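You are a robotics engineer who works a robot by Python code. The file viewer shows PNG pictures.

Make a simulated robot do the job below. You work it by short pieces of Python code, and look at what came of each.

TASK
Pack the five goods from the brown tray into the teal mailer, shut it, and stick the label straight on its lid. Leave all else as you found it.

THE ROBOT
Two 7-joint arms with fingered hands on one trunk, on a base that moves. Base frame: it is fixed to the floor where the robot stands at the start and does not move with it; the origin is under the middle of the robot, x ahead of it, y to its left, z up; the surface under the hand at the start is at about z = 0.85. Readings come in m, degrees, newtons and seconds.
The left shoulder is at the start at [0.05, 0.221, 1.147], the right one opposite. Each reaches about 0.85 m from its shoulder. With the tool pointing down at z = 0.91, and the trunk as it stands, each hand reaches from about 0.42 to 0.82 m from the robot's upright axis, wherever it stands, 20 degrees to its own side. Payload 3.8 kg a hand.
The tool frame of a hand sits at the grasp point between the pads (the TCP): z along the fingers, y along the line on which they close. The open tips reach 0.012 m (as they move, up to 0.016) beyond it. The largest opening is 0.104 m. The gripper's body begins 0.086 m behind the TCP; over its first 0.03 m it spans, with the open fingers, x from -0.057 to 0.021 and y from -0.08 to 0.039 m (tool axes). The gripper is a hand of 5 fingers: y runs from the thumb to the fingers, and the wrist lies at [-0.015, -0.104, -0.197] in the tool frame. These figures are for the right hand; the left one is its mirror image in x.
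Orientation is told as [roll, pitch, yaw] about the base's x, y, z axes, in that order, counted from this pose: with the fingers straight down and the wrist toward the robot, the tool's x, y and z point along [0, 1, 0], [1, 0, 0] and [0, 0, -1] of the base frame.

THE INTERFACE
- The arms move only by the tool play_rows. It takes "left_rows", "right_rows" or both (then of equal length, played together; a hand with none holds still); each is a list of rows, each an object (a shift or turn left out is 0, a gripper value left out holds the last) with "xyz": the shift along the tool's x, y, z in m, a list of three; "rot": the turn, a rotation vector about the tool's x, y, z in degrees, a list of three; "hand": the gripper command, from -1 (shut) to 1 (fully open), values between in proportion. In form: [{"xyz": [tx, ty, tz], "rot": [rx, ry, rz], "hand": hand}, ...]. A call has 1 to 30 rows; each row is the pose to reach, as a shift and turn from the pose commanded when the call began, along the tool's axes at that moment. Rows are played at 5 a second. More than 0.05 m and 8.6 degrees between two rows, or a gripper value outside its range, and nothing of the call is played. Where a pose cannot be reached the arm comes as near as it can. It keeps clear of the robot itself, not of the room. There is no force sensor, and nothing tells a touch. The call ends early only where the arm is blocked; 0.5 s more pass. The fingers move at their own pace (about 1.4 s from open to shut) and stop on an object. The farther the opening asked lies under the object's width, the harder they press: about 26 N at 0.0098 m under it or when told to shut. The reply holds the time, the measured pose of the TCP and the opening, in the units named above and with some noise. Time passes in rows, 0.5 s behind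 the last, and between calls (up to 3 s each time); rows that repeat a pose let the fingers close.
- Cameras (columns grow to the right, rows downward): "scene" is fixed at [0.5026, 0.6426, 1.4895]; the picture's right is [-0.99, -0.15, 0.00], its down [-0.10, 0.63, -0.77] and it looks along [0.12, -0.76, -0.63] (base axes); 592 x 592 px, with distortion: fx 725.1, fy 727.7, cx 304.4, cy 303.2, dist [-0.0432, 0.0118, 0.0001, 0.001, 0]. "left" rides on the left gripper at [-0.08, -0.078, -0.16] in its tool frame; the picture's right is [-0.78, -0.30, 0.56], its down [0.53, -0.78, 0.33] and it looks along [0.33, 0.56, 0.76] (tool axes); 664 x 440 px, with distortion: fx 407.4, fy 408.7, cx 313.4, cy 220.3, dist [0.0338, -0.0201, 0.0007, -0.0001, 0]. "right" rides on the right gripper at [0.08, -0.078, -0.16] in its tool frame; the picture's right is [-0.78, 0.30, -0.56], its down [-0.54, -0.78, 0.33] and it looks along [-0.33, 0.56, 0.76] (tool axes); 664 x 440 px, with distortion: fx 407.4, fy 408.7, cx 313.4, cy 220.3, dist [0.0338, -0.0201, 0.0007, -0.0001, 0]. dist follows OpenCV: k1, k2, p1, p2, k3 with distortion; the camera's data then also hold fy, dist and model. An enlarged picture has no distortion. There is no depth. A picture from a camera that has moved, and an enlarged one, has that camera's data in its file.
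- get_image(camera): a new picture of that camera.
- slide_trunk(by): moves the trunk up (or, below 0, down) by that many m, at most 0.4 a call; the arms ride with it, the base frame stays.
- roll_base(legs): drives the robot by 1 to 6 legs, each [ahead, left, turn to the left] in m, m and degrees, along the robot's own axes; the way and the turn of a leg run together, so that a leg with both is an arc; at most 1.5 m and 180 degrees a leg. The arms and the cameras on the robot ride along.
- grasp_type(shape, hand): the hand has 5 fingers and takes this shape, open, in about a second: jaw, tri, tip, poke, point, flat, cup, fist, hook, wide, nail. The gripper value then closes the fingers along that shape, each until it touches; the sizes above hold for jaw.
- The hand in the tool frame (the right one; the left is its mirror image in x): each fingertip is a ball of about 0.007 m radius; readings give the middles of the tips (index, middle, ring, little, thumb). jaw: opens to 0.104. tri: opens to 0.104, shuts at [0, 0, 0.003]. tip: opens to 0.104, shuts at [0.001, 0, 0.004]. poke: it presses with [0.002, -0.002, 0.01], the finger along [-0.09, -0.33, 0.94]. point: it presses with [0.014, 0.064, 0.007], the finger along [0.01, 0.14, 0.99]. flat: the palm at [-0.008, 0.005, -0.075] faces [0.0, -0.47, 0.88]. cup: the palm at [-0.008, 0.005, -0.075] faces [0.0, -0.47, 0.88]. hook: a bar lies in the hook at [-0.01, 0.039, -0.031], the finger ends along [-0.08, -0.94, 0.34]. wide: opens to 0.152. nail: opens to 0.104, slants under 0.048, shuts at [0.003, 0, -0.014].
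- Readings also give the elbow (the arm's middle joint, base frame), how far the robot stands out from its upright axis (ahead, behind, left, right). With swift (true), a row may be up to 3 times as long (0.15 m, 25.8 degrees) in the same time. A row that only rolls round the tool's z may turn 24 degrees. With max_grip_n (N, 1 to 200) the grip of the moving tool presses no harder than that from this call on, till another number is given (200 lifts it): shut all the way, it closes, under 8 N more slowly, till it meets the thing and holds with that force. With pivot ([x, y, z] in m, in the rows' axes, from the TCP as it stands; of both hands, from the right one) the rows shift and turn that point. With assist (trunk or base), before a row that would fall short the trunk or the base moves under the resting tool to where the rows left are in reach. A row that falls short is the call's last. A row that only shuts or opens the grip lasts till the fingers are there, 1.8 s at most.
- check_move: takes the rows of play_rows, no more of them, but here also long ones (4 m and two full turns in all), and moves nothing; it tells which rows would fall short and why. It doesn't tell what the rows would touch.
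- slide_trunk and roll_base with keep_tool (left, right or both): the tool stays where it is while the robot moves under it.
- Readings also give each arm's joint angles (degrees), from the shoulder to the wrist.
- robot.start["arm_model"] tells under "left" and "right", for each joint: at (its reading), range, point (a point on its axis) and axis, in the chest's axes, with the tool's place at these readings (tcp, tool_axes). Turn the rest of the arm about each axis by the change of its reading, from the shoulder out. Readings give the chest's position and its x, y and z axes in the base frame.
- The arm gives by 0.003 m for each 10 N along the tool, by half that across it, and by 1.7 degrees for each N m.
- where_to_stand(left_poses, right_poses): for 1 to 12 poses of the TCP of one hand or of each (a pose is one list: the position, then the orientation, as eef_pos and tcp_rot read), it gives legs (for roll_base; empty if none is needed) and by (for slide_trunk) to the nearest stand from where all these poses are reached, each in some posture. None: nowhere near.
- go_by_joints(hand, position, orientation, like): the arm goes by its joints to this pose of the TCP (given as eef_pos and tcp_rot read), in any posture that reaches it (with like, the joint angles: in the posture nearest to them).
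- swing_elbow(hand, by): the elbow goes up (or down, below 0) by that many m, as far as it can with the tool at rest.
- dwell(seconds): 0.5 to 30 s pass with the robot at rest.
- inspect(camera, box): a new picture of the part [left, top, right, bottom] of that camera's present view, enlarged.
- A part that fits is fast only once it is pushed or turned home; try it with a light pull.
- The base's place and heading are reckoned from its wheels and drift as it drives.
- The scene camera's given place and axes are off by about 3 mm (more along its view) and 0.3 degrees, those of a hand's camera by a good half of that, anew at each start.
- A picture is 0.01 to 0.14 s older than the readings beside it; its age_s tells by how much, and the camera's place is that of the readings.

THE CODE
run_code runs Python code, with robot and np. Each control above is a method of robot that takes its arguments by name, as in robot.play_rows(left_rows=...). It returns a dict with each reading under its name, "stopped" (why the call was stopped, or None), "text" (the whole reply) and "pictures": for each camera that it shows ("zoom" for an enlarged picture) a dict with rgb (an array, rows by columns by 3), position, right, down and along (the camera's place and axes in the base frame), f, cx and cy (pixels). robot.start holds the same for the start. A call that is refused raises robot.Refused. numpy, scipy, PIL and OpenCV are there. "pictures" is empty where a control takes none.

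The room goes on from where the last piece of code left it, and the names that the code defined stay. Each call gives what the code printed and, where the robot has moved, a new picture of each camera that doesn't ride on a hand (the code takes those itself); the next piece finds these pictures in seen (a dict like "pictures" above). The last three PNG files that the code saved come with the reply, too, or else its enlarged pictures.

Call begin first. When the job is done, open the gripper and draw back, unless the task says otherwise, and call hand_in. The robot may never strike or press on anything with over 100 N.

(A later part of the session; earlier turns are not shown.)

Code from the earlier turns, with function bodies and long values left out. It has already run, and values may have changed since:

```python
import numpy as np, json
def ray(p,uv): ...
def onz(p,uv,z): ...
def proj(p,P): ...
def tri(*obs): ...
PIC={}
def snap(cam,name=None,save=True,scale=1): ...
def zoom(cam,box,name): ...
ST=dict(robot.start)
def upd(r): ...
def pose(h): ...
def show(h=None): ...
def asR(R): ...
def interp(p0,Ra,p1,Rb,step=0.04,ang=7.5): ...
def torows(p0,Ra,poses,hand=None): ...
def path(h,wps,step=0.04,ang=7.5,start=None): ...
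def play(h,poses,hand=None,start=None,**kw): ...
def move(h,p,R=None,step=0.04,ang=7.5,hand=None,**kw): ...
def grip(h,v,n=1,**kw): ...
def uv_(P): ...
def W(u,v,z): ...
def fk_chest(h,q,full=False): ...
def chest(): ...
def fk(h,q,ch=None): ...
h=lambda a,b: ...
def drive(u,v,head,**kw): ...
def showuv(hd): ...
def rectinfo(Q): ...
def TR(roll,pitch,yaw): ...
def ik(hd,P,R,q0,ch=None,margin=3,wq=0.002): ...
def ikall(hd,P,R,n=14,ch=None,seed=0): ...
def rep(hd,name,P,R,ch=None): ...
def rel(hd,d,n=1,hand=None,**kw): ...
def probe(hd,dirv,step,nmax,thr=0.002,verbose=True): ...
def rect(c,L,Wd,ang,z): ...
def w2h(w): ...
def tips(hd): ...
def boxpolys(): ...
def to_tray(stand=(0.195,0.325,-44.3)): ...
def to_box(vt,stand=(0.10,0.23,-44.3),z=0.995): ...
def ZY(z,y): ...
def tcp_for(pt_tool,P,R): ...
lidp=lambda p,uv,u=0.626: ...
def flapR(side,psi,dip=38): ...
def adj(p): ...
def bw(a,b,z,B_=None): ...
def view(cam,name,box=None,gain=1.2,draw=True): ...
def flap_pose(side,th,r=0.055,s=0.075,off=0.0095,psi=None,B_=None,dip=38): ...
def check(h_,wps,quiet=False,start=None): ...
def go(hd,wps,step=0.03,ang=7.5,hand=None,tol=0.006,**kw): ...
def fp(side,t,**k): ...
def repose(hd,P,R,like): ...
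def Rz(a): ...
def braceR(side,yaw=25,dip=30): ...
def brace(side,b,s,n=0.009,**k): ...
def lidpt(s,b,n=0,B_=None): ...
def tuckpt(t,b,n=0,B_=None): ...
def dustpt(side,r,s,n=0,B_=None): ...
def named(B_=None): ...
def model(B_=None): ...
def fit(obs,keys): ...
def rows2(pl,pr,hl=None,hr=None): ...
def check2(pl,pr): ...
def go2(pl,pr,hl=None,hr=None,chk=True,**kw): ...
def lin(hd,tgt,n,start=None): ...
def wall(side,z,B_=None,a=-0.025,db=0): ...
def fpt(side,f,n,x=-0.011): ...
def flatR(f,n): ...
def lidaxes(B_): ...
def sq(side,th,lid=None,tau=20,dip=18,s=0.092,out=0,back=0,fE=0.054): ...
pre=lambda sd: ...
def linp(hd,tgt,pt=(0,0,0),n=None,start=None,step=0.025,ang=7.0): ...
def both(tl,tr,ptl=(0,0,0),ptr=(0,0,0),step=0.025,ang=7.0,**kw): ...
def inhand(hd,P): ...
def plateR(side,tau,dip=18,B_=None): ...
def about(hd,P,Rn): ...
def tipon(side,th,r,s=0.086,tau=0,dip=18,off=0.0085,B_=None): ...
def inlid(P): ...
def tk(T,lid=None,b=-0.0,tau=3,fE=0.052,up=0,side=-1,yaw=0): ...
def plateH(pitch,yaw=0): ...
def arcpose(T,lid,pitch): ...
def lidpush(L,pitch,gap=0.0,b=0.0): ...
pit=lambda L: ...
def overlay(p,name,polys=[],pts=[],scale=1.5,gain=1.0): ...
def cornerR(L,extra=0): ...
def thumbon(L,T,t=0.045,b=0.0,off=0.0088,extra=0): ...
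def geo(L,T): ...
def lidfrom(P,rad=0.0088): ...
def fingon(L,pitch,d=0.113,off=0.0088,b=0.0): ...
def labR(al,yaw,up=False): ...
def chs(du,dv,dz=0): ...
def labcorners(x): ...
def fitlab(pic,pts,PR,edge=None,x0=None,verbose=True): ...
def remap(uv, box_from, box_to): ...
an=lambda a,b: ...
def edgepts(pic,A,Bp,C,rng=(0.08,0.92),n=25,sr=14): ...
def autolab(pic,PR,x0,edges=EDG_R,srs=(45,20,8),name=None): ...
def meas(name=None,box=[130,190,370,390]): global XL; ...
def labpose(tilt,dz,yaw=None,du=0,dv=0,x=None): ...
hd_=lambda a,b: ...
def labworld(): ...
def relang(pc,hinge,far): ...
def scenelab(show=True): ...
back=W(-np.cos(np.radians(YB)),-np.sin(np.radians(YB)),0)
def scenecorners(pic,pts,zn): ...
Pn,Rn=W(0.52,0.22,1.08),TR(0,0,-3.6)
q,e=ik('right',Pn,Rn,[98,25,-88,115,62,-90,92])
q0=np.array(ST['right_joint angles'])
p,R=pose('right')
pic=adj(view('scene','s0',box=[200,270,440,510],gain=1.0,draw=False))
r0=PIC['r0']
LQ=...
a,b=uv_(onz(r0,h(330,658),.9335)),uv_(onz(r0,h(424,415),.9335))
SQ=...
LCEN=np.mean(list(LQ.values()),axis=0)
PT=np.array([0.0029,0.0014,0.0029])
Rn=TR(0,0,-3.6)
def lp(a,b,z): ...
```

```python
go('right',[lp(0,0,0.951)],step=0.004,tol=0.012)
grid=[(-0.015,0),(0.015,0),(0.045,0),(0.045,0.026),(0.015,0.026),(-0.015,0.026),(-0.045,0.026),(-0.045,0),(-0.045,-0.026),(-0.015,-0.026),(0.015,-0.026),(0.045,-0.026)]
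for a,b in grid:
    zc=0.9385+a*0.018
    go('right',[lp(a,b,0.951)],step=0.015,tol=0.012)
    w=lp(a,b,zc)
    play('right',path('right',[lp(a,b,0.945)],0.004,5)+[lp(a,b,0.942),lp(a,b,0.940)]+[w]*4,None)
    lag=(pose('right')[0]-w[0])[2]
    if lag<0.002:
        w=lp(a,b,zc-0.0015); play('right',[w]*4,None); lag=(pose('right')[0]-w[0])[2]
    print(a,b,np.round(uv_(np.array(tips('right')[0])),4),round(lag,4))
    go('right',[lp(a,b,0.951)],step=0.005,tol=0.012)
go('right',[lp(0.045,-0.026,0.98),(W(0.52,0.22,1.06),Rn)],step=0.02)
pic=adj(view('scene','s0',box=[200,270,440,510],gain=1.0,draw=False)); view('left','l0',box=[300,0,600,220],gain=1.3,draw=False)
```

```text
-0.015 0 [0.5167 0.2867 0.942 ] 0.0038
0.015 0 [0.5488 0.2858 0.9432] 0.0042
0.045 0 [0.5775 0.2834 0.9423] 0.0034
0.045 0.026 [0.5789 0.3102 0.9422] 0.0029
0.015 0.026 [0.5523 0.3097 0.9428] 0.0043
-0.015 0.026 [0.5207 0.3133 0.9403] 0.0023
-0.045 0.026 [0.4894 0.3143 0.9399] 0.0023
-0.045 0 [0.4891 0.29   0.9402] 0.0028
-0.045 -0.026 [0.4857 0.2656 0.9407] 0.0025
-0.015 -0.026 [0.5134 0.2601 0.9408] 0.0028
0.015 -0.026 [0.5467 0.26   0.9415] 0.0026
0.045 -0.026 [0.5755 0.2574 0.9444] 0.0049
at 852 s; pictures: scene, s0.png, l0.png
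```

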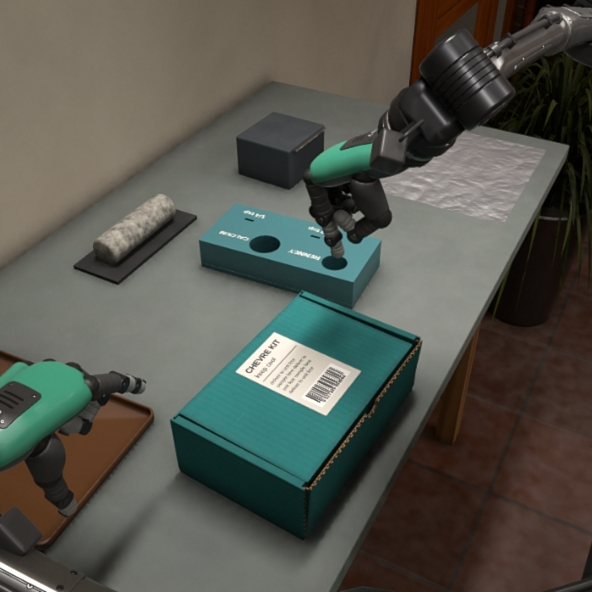

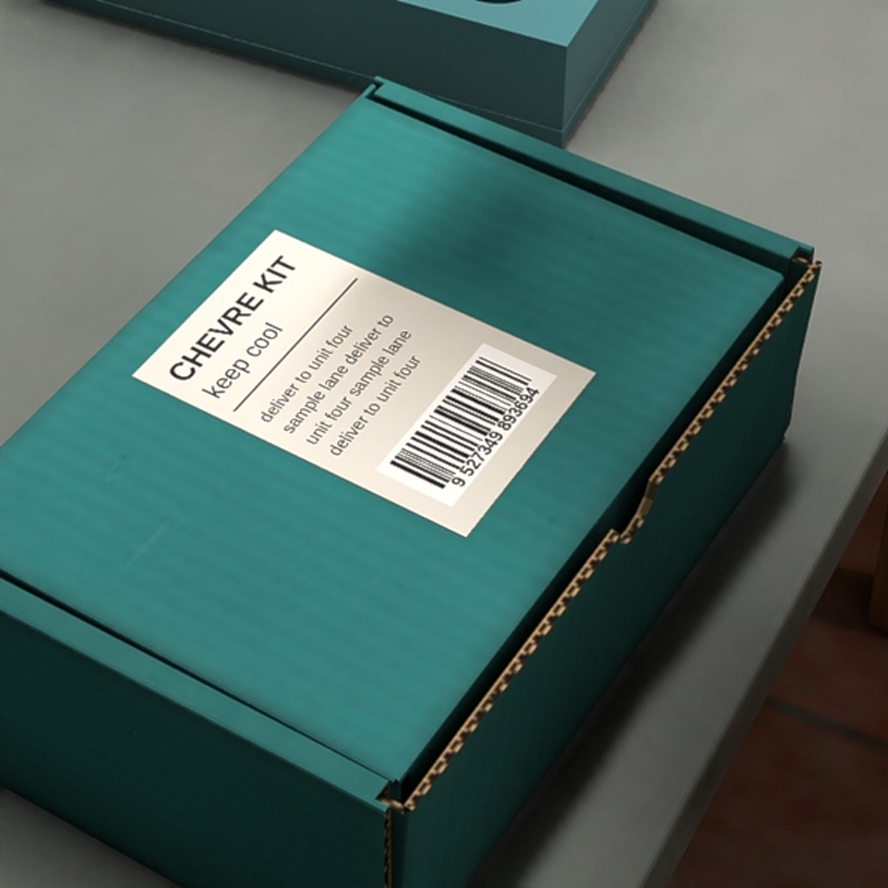

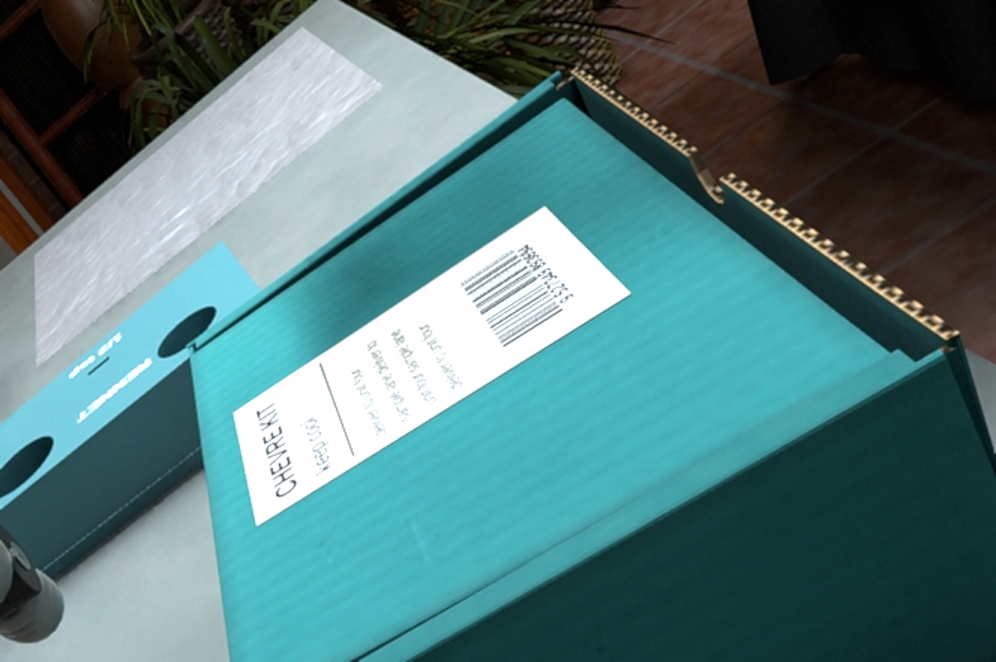

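```python
def cornersnow():
    import cv2
    pic=adj(zoom('scene',[200,270,440,510],'tmp')); im=pic['rgb'].astype(int)
    m=((im[:,:,0]>130)&(im[:,:,0]>=im[:,:,1])&(im[:,:,0]>im[:,:,2]+4)).astype(np.uint8); m[:140]=0; m[:,410:]=0; m[380:]=0; m[:,:80]=0
    m=cv2.morphologyEx(m,cv2.MORPH_CLOSE,np.ones((7,7),np.uint8))
    n,lab,st,_=cv2.connectedComponentsWithStats(m); k=1+np.argmax(st[1:,4]); ys,xs=np.where(lab==k)
    return [(int(xs[i]),int(ys[i])) for i in (np.argmin(xs),np.argmin(ys),np.argmax(xs),np.argmax(ys))]
def stroke(b,dz=-0.0018):
    zc=lambda a:0.9415+a*0.025
    go('right',[lp(-0.05,b,0.96),lp(-0.05,b,0.946)],step=0.012,tol=0.012)
    rows=[lp(-0.05,b,zc(-0.05)+0.001)]+[lp(-0.05,b,zc(-0.05)+dz)]*2+[lp(a,b,zc(a)+dz) for a in np.linspace(-0.05,0.05,21)[1:]]
    play('right',rows,None); lag=pose('right')[0]-rows[-1][0]
    print(b,np.round(uv_(np.array(tips('right')[0])),4),np.round(uv_(lag)*1000,1))
    go('right',[lp(0.05,b,0.96)],step=0.006,tol=0.012)
go('right',[lp(-0.05,0,0.99)],step=0.025)
stroke(0.0)
go('right',[lp(0.03,-0.026,0.99),(W(0.52,0.20,1.06),Rn)],step=0.025)
pic=adj(view('scene','s0',box=[200,270,440,510],gain=1.0,draw=False))
```

```text
0.0 [0.5839 0.2824 0.9426] [-1.  -0.6  1.9]
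at 866 s; pictures: scene, s0.png
```

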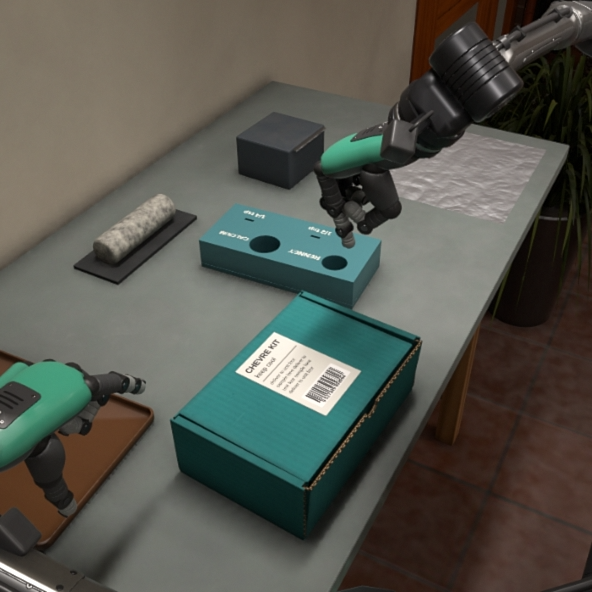

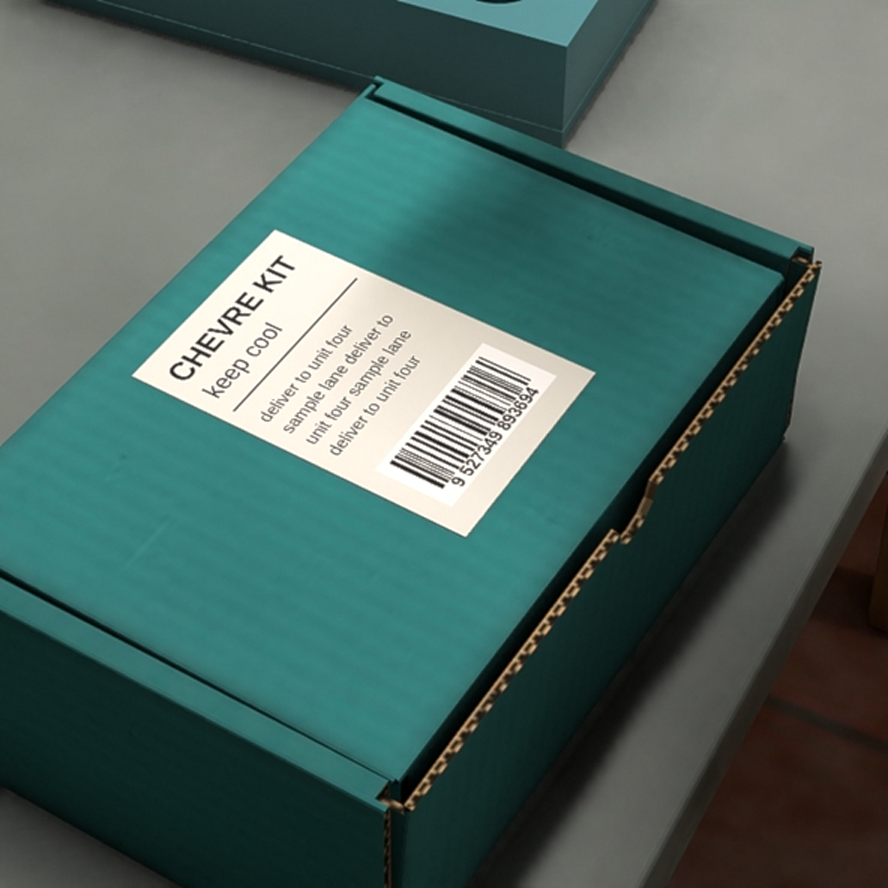

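```python
go('right',[lp(-0.05,0.015,0.99)],step=0.025)
for b in (0.015,0.031,-0.015,-0.031): stroke(b,dz=-0.002)
go('right',[lp(0.03,-0.03,0.99),(W(0.50,0.20,1.04),Rn)],step=0.025)
pic=adj(view('scene','s0',box=[160,270,440,550],gain=1.2,draw=False))
go('right',[(W(0.52,0.22,1.07),TR(0,18,-3.6))],step=0.025)
view('right','r0',gain=1.4,draw=False)
```

```text
0.015 [0.5817 0.2988 0.9429] [-2.2  0.6  2.3]
0.031 [0.5832 0.3159 0.9429] [-1.3  2.1  2.2]
-0.015 [0.586  0.2692 0.9438] [-0.1  1.5  4. ]
-0.031 [0.5814 0.2531 0.9439] [1.3 0.9 3. ]
at 910 s; pictures: scene, s0.png, r0.png
```

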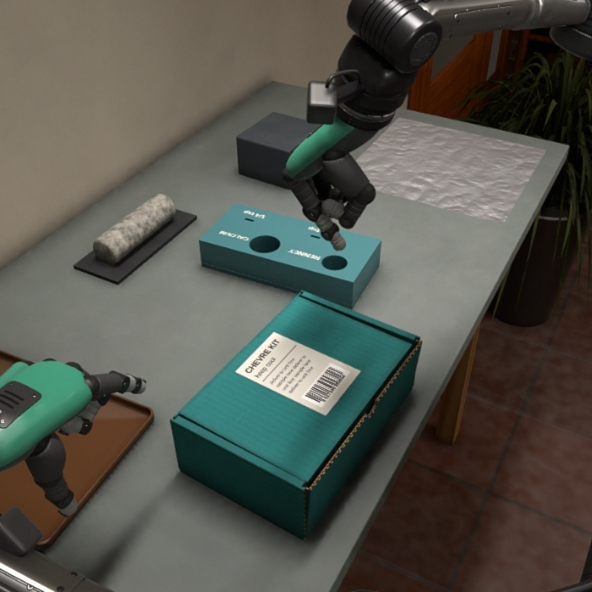

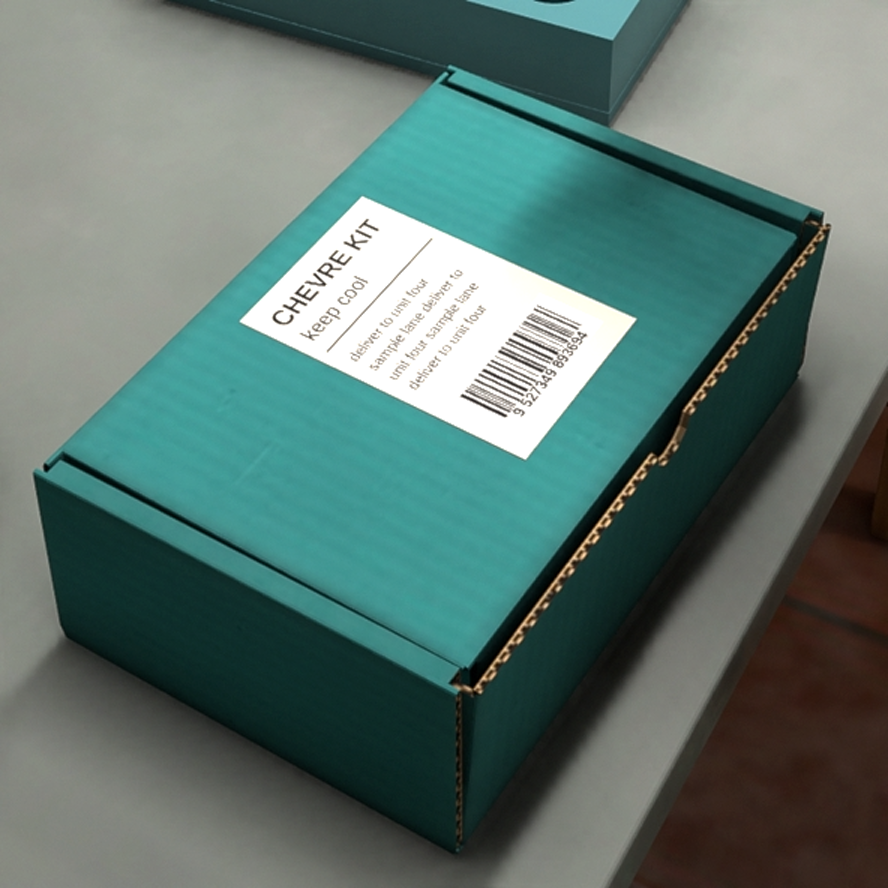

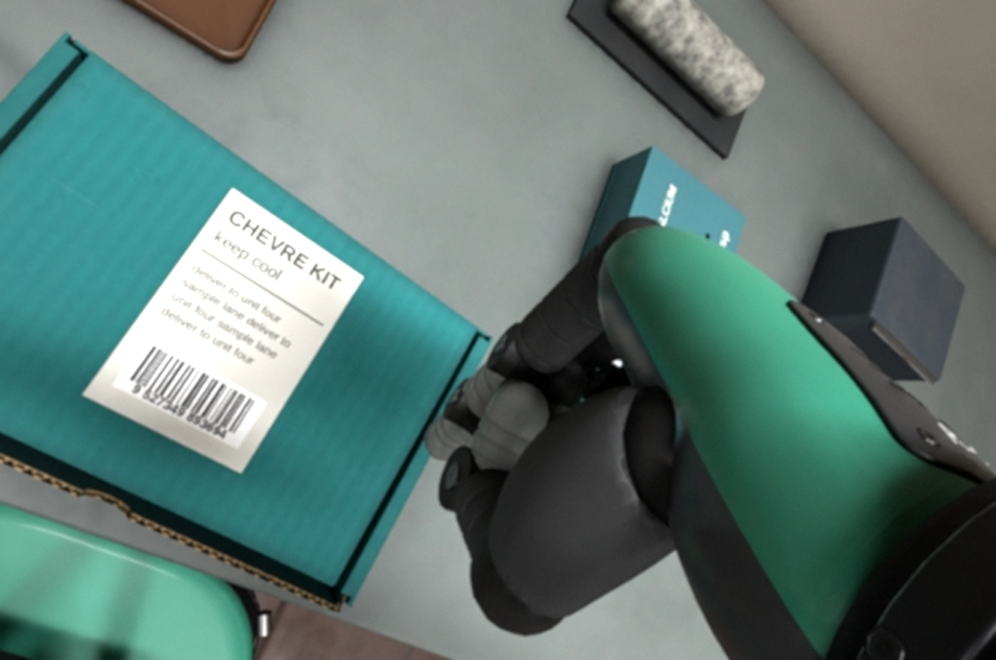

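```python
go('right',[(W(0.54,0.08,1.10),TR(0,0,0))],step=0.03)
upd(robot.grasp_type(shape='jaw',hand='right'))
go('left',[(W(0.60,0.50,1.06),TR(0,0,-80)),(W(0.56,0.46,1.10),TR(0,0,-20))],step=0.03)
upd(robot.grasp_type(shape='jaw',hand='left'))
upd(robot.play_rows(left_rows=[{'hand':1.0}],right_rows=[{'hand':1.0}],max_grip_n=200))
showuv('left'); showuv('right')
drive(0.05,0.0,-19.6)
drive(-0.12,0.0,-19.6)
showuv('left'); showuv('right')
upd(robot.dwell(seconds=5))
from PIL import Image
now=robot.get_image(camera='scene')['pictures']['scene']['rgb']; st=robot.start['pictures']['scene']['rgb']
Image.fromarray(np.hstack([st,now])).resize((1776,888),Image.LANCZOS).save('cmp.png')
Image.fromarray(((st.astype(int)+now.astype(int))//2).astype(np.uint8)).resize((1184,1184),Image.LANCZOS).save('blend.png')
```

```text
left tcp [0.5594 0.4594 1.0993] [0.2, -0.1, -39.4] w 0.0977 el [0.2654 0.6742 1.0914] wr [0.4666 0.51   1.2975] j [56.3, 48.1, -24.7, 113.1, 61.0, -95.2, 19.4]
right tcp [0.5395 0.0798 1.0995] [0.0, -0.3, -19.6] w 0.1006 el [ 0.2632 -0.2084  1.2333] wr [0.435  0.0648 1.2964] j [104.0, 57.8, -83.0, 119.8, 68.5, -82.7, 62.4]
base uv [ 0.0528 -0.0034  0.    ] -19.9
base uv [-0.125   0.0016  0.    ] -19.8
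left tcp [0.3808 0.217  1.1015] [0.2, -0.2, -39.4] w 0.0977 el [0.0888 0.4298 1.0958] wr [0.2862 0.2657 1.298 ] j [56.3, 48.1, -24.7, 113.1, 61.0, -95.2, 19.4]
right tcp [ 0.3605 -0.1639  1.1003] [0.0, -0.4, -19.6] w 0.1006 el [ 0.0826 -0.4527  1.2329] wr [ 0.2545 -0.1795  1.2975] j [104.1, 57.8, -83.0, 119.8, 68.5, -82.7, 62.4]
at 929 s; pictures: scene, cmp.png, blend.png
```

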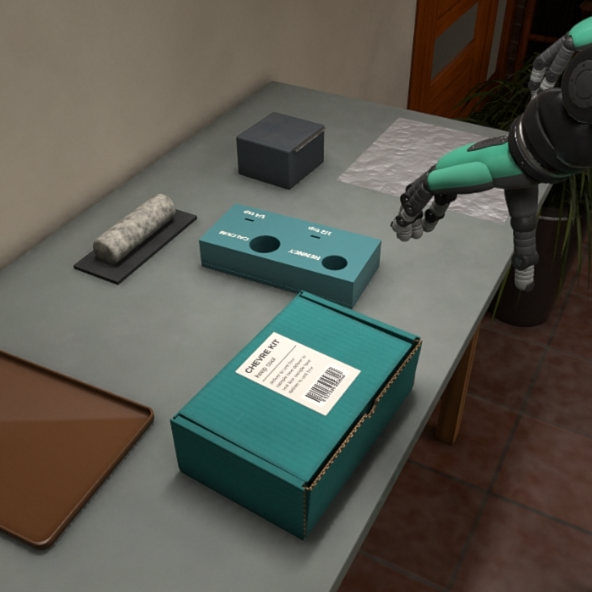

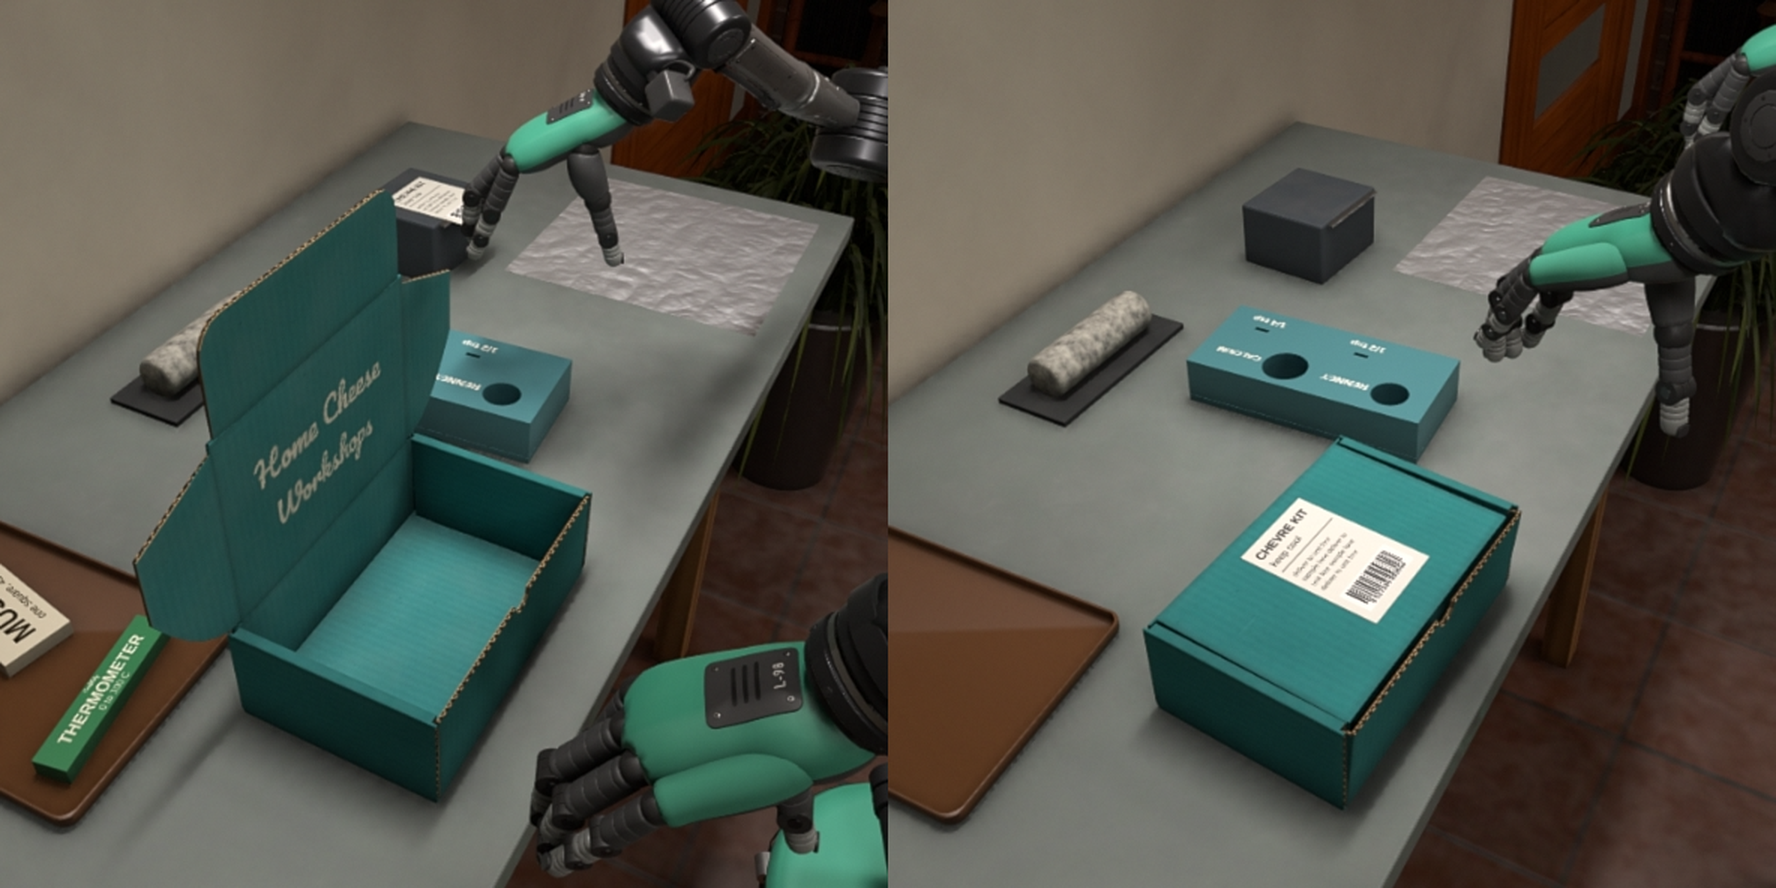

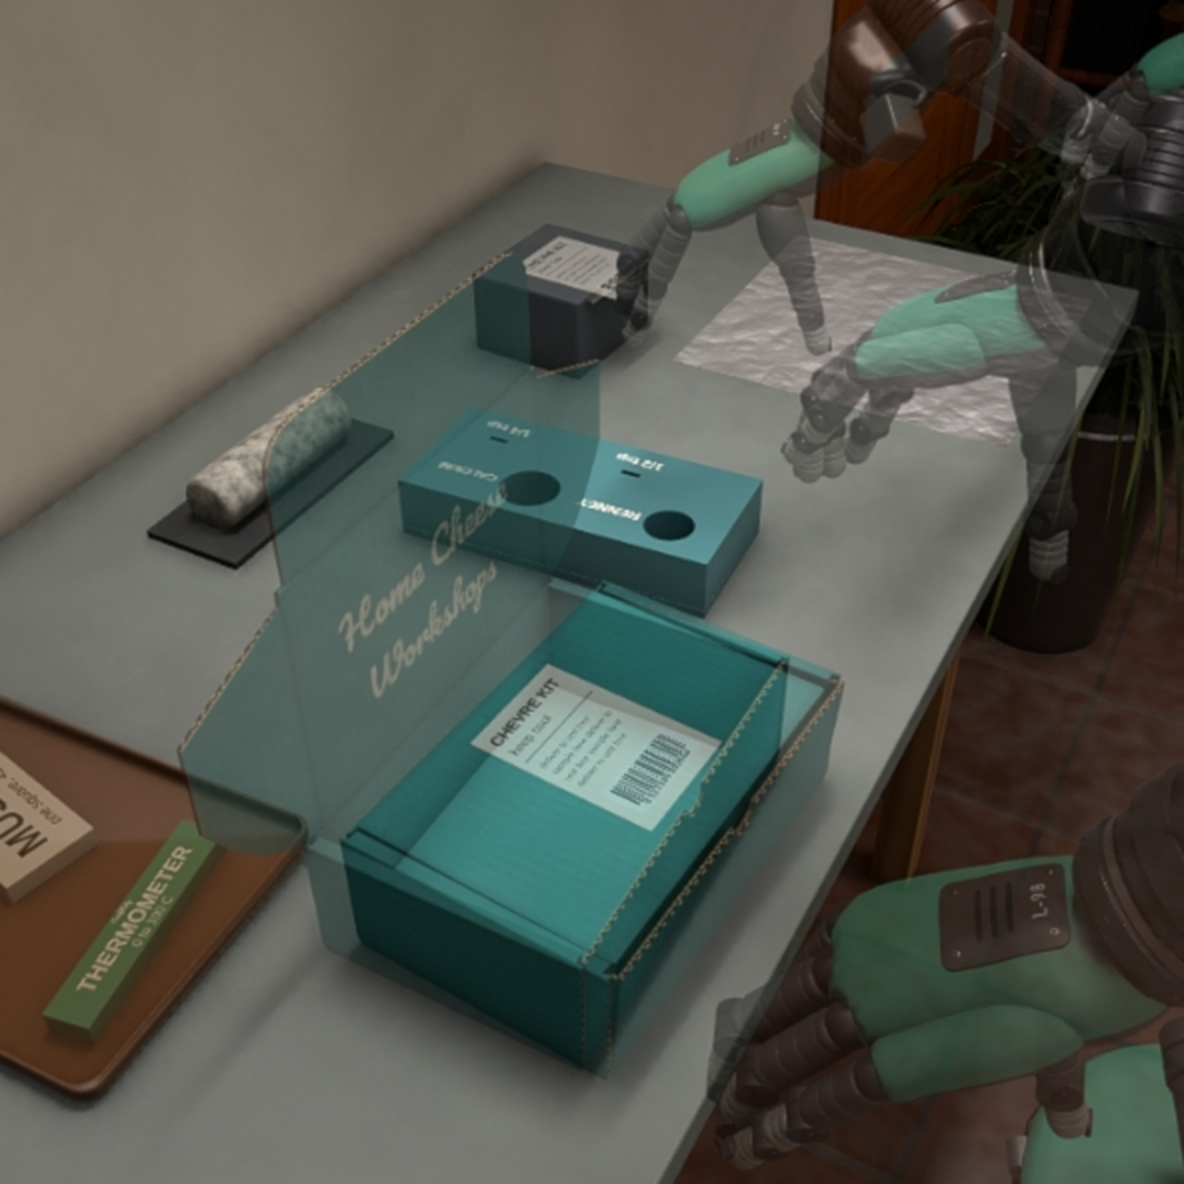

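Request:
hand_in()

```text
Handed in.
```

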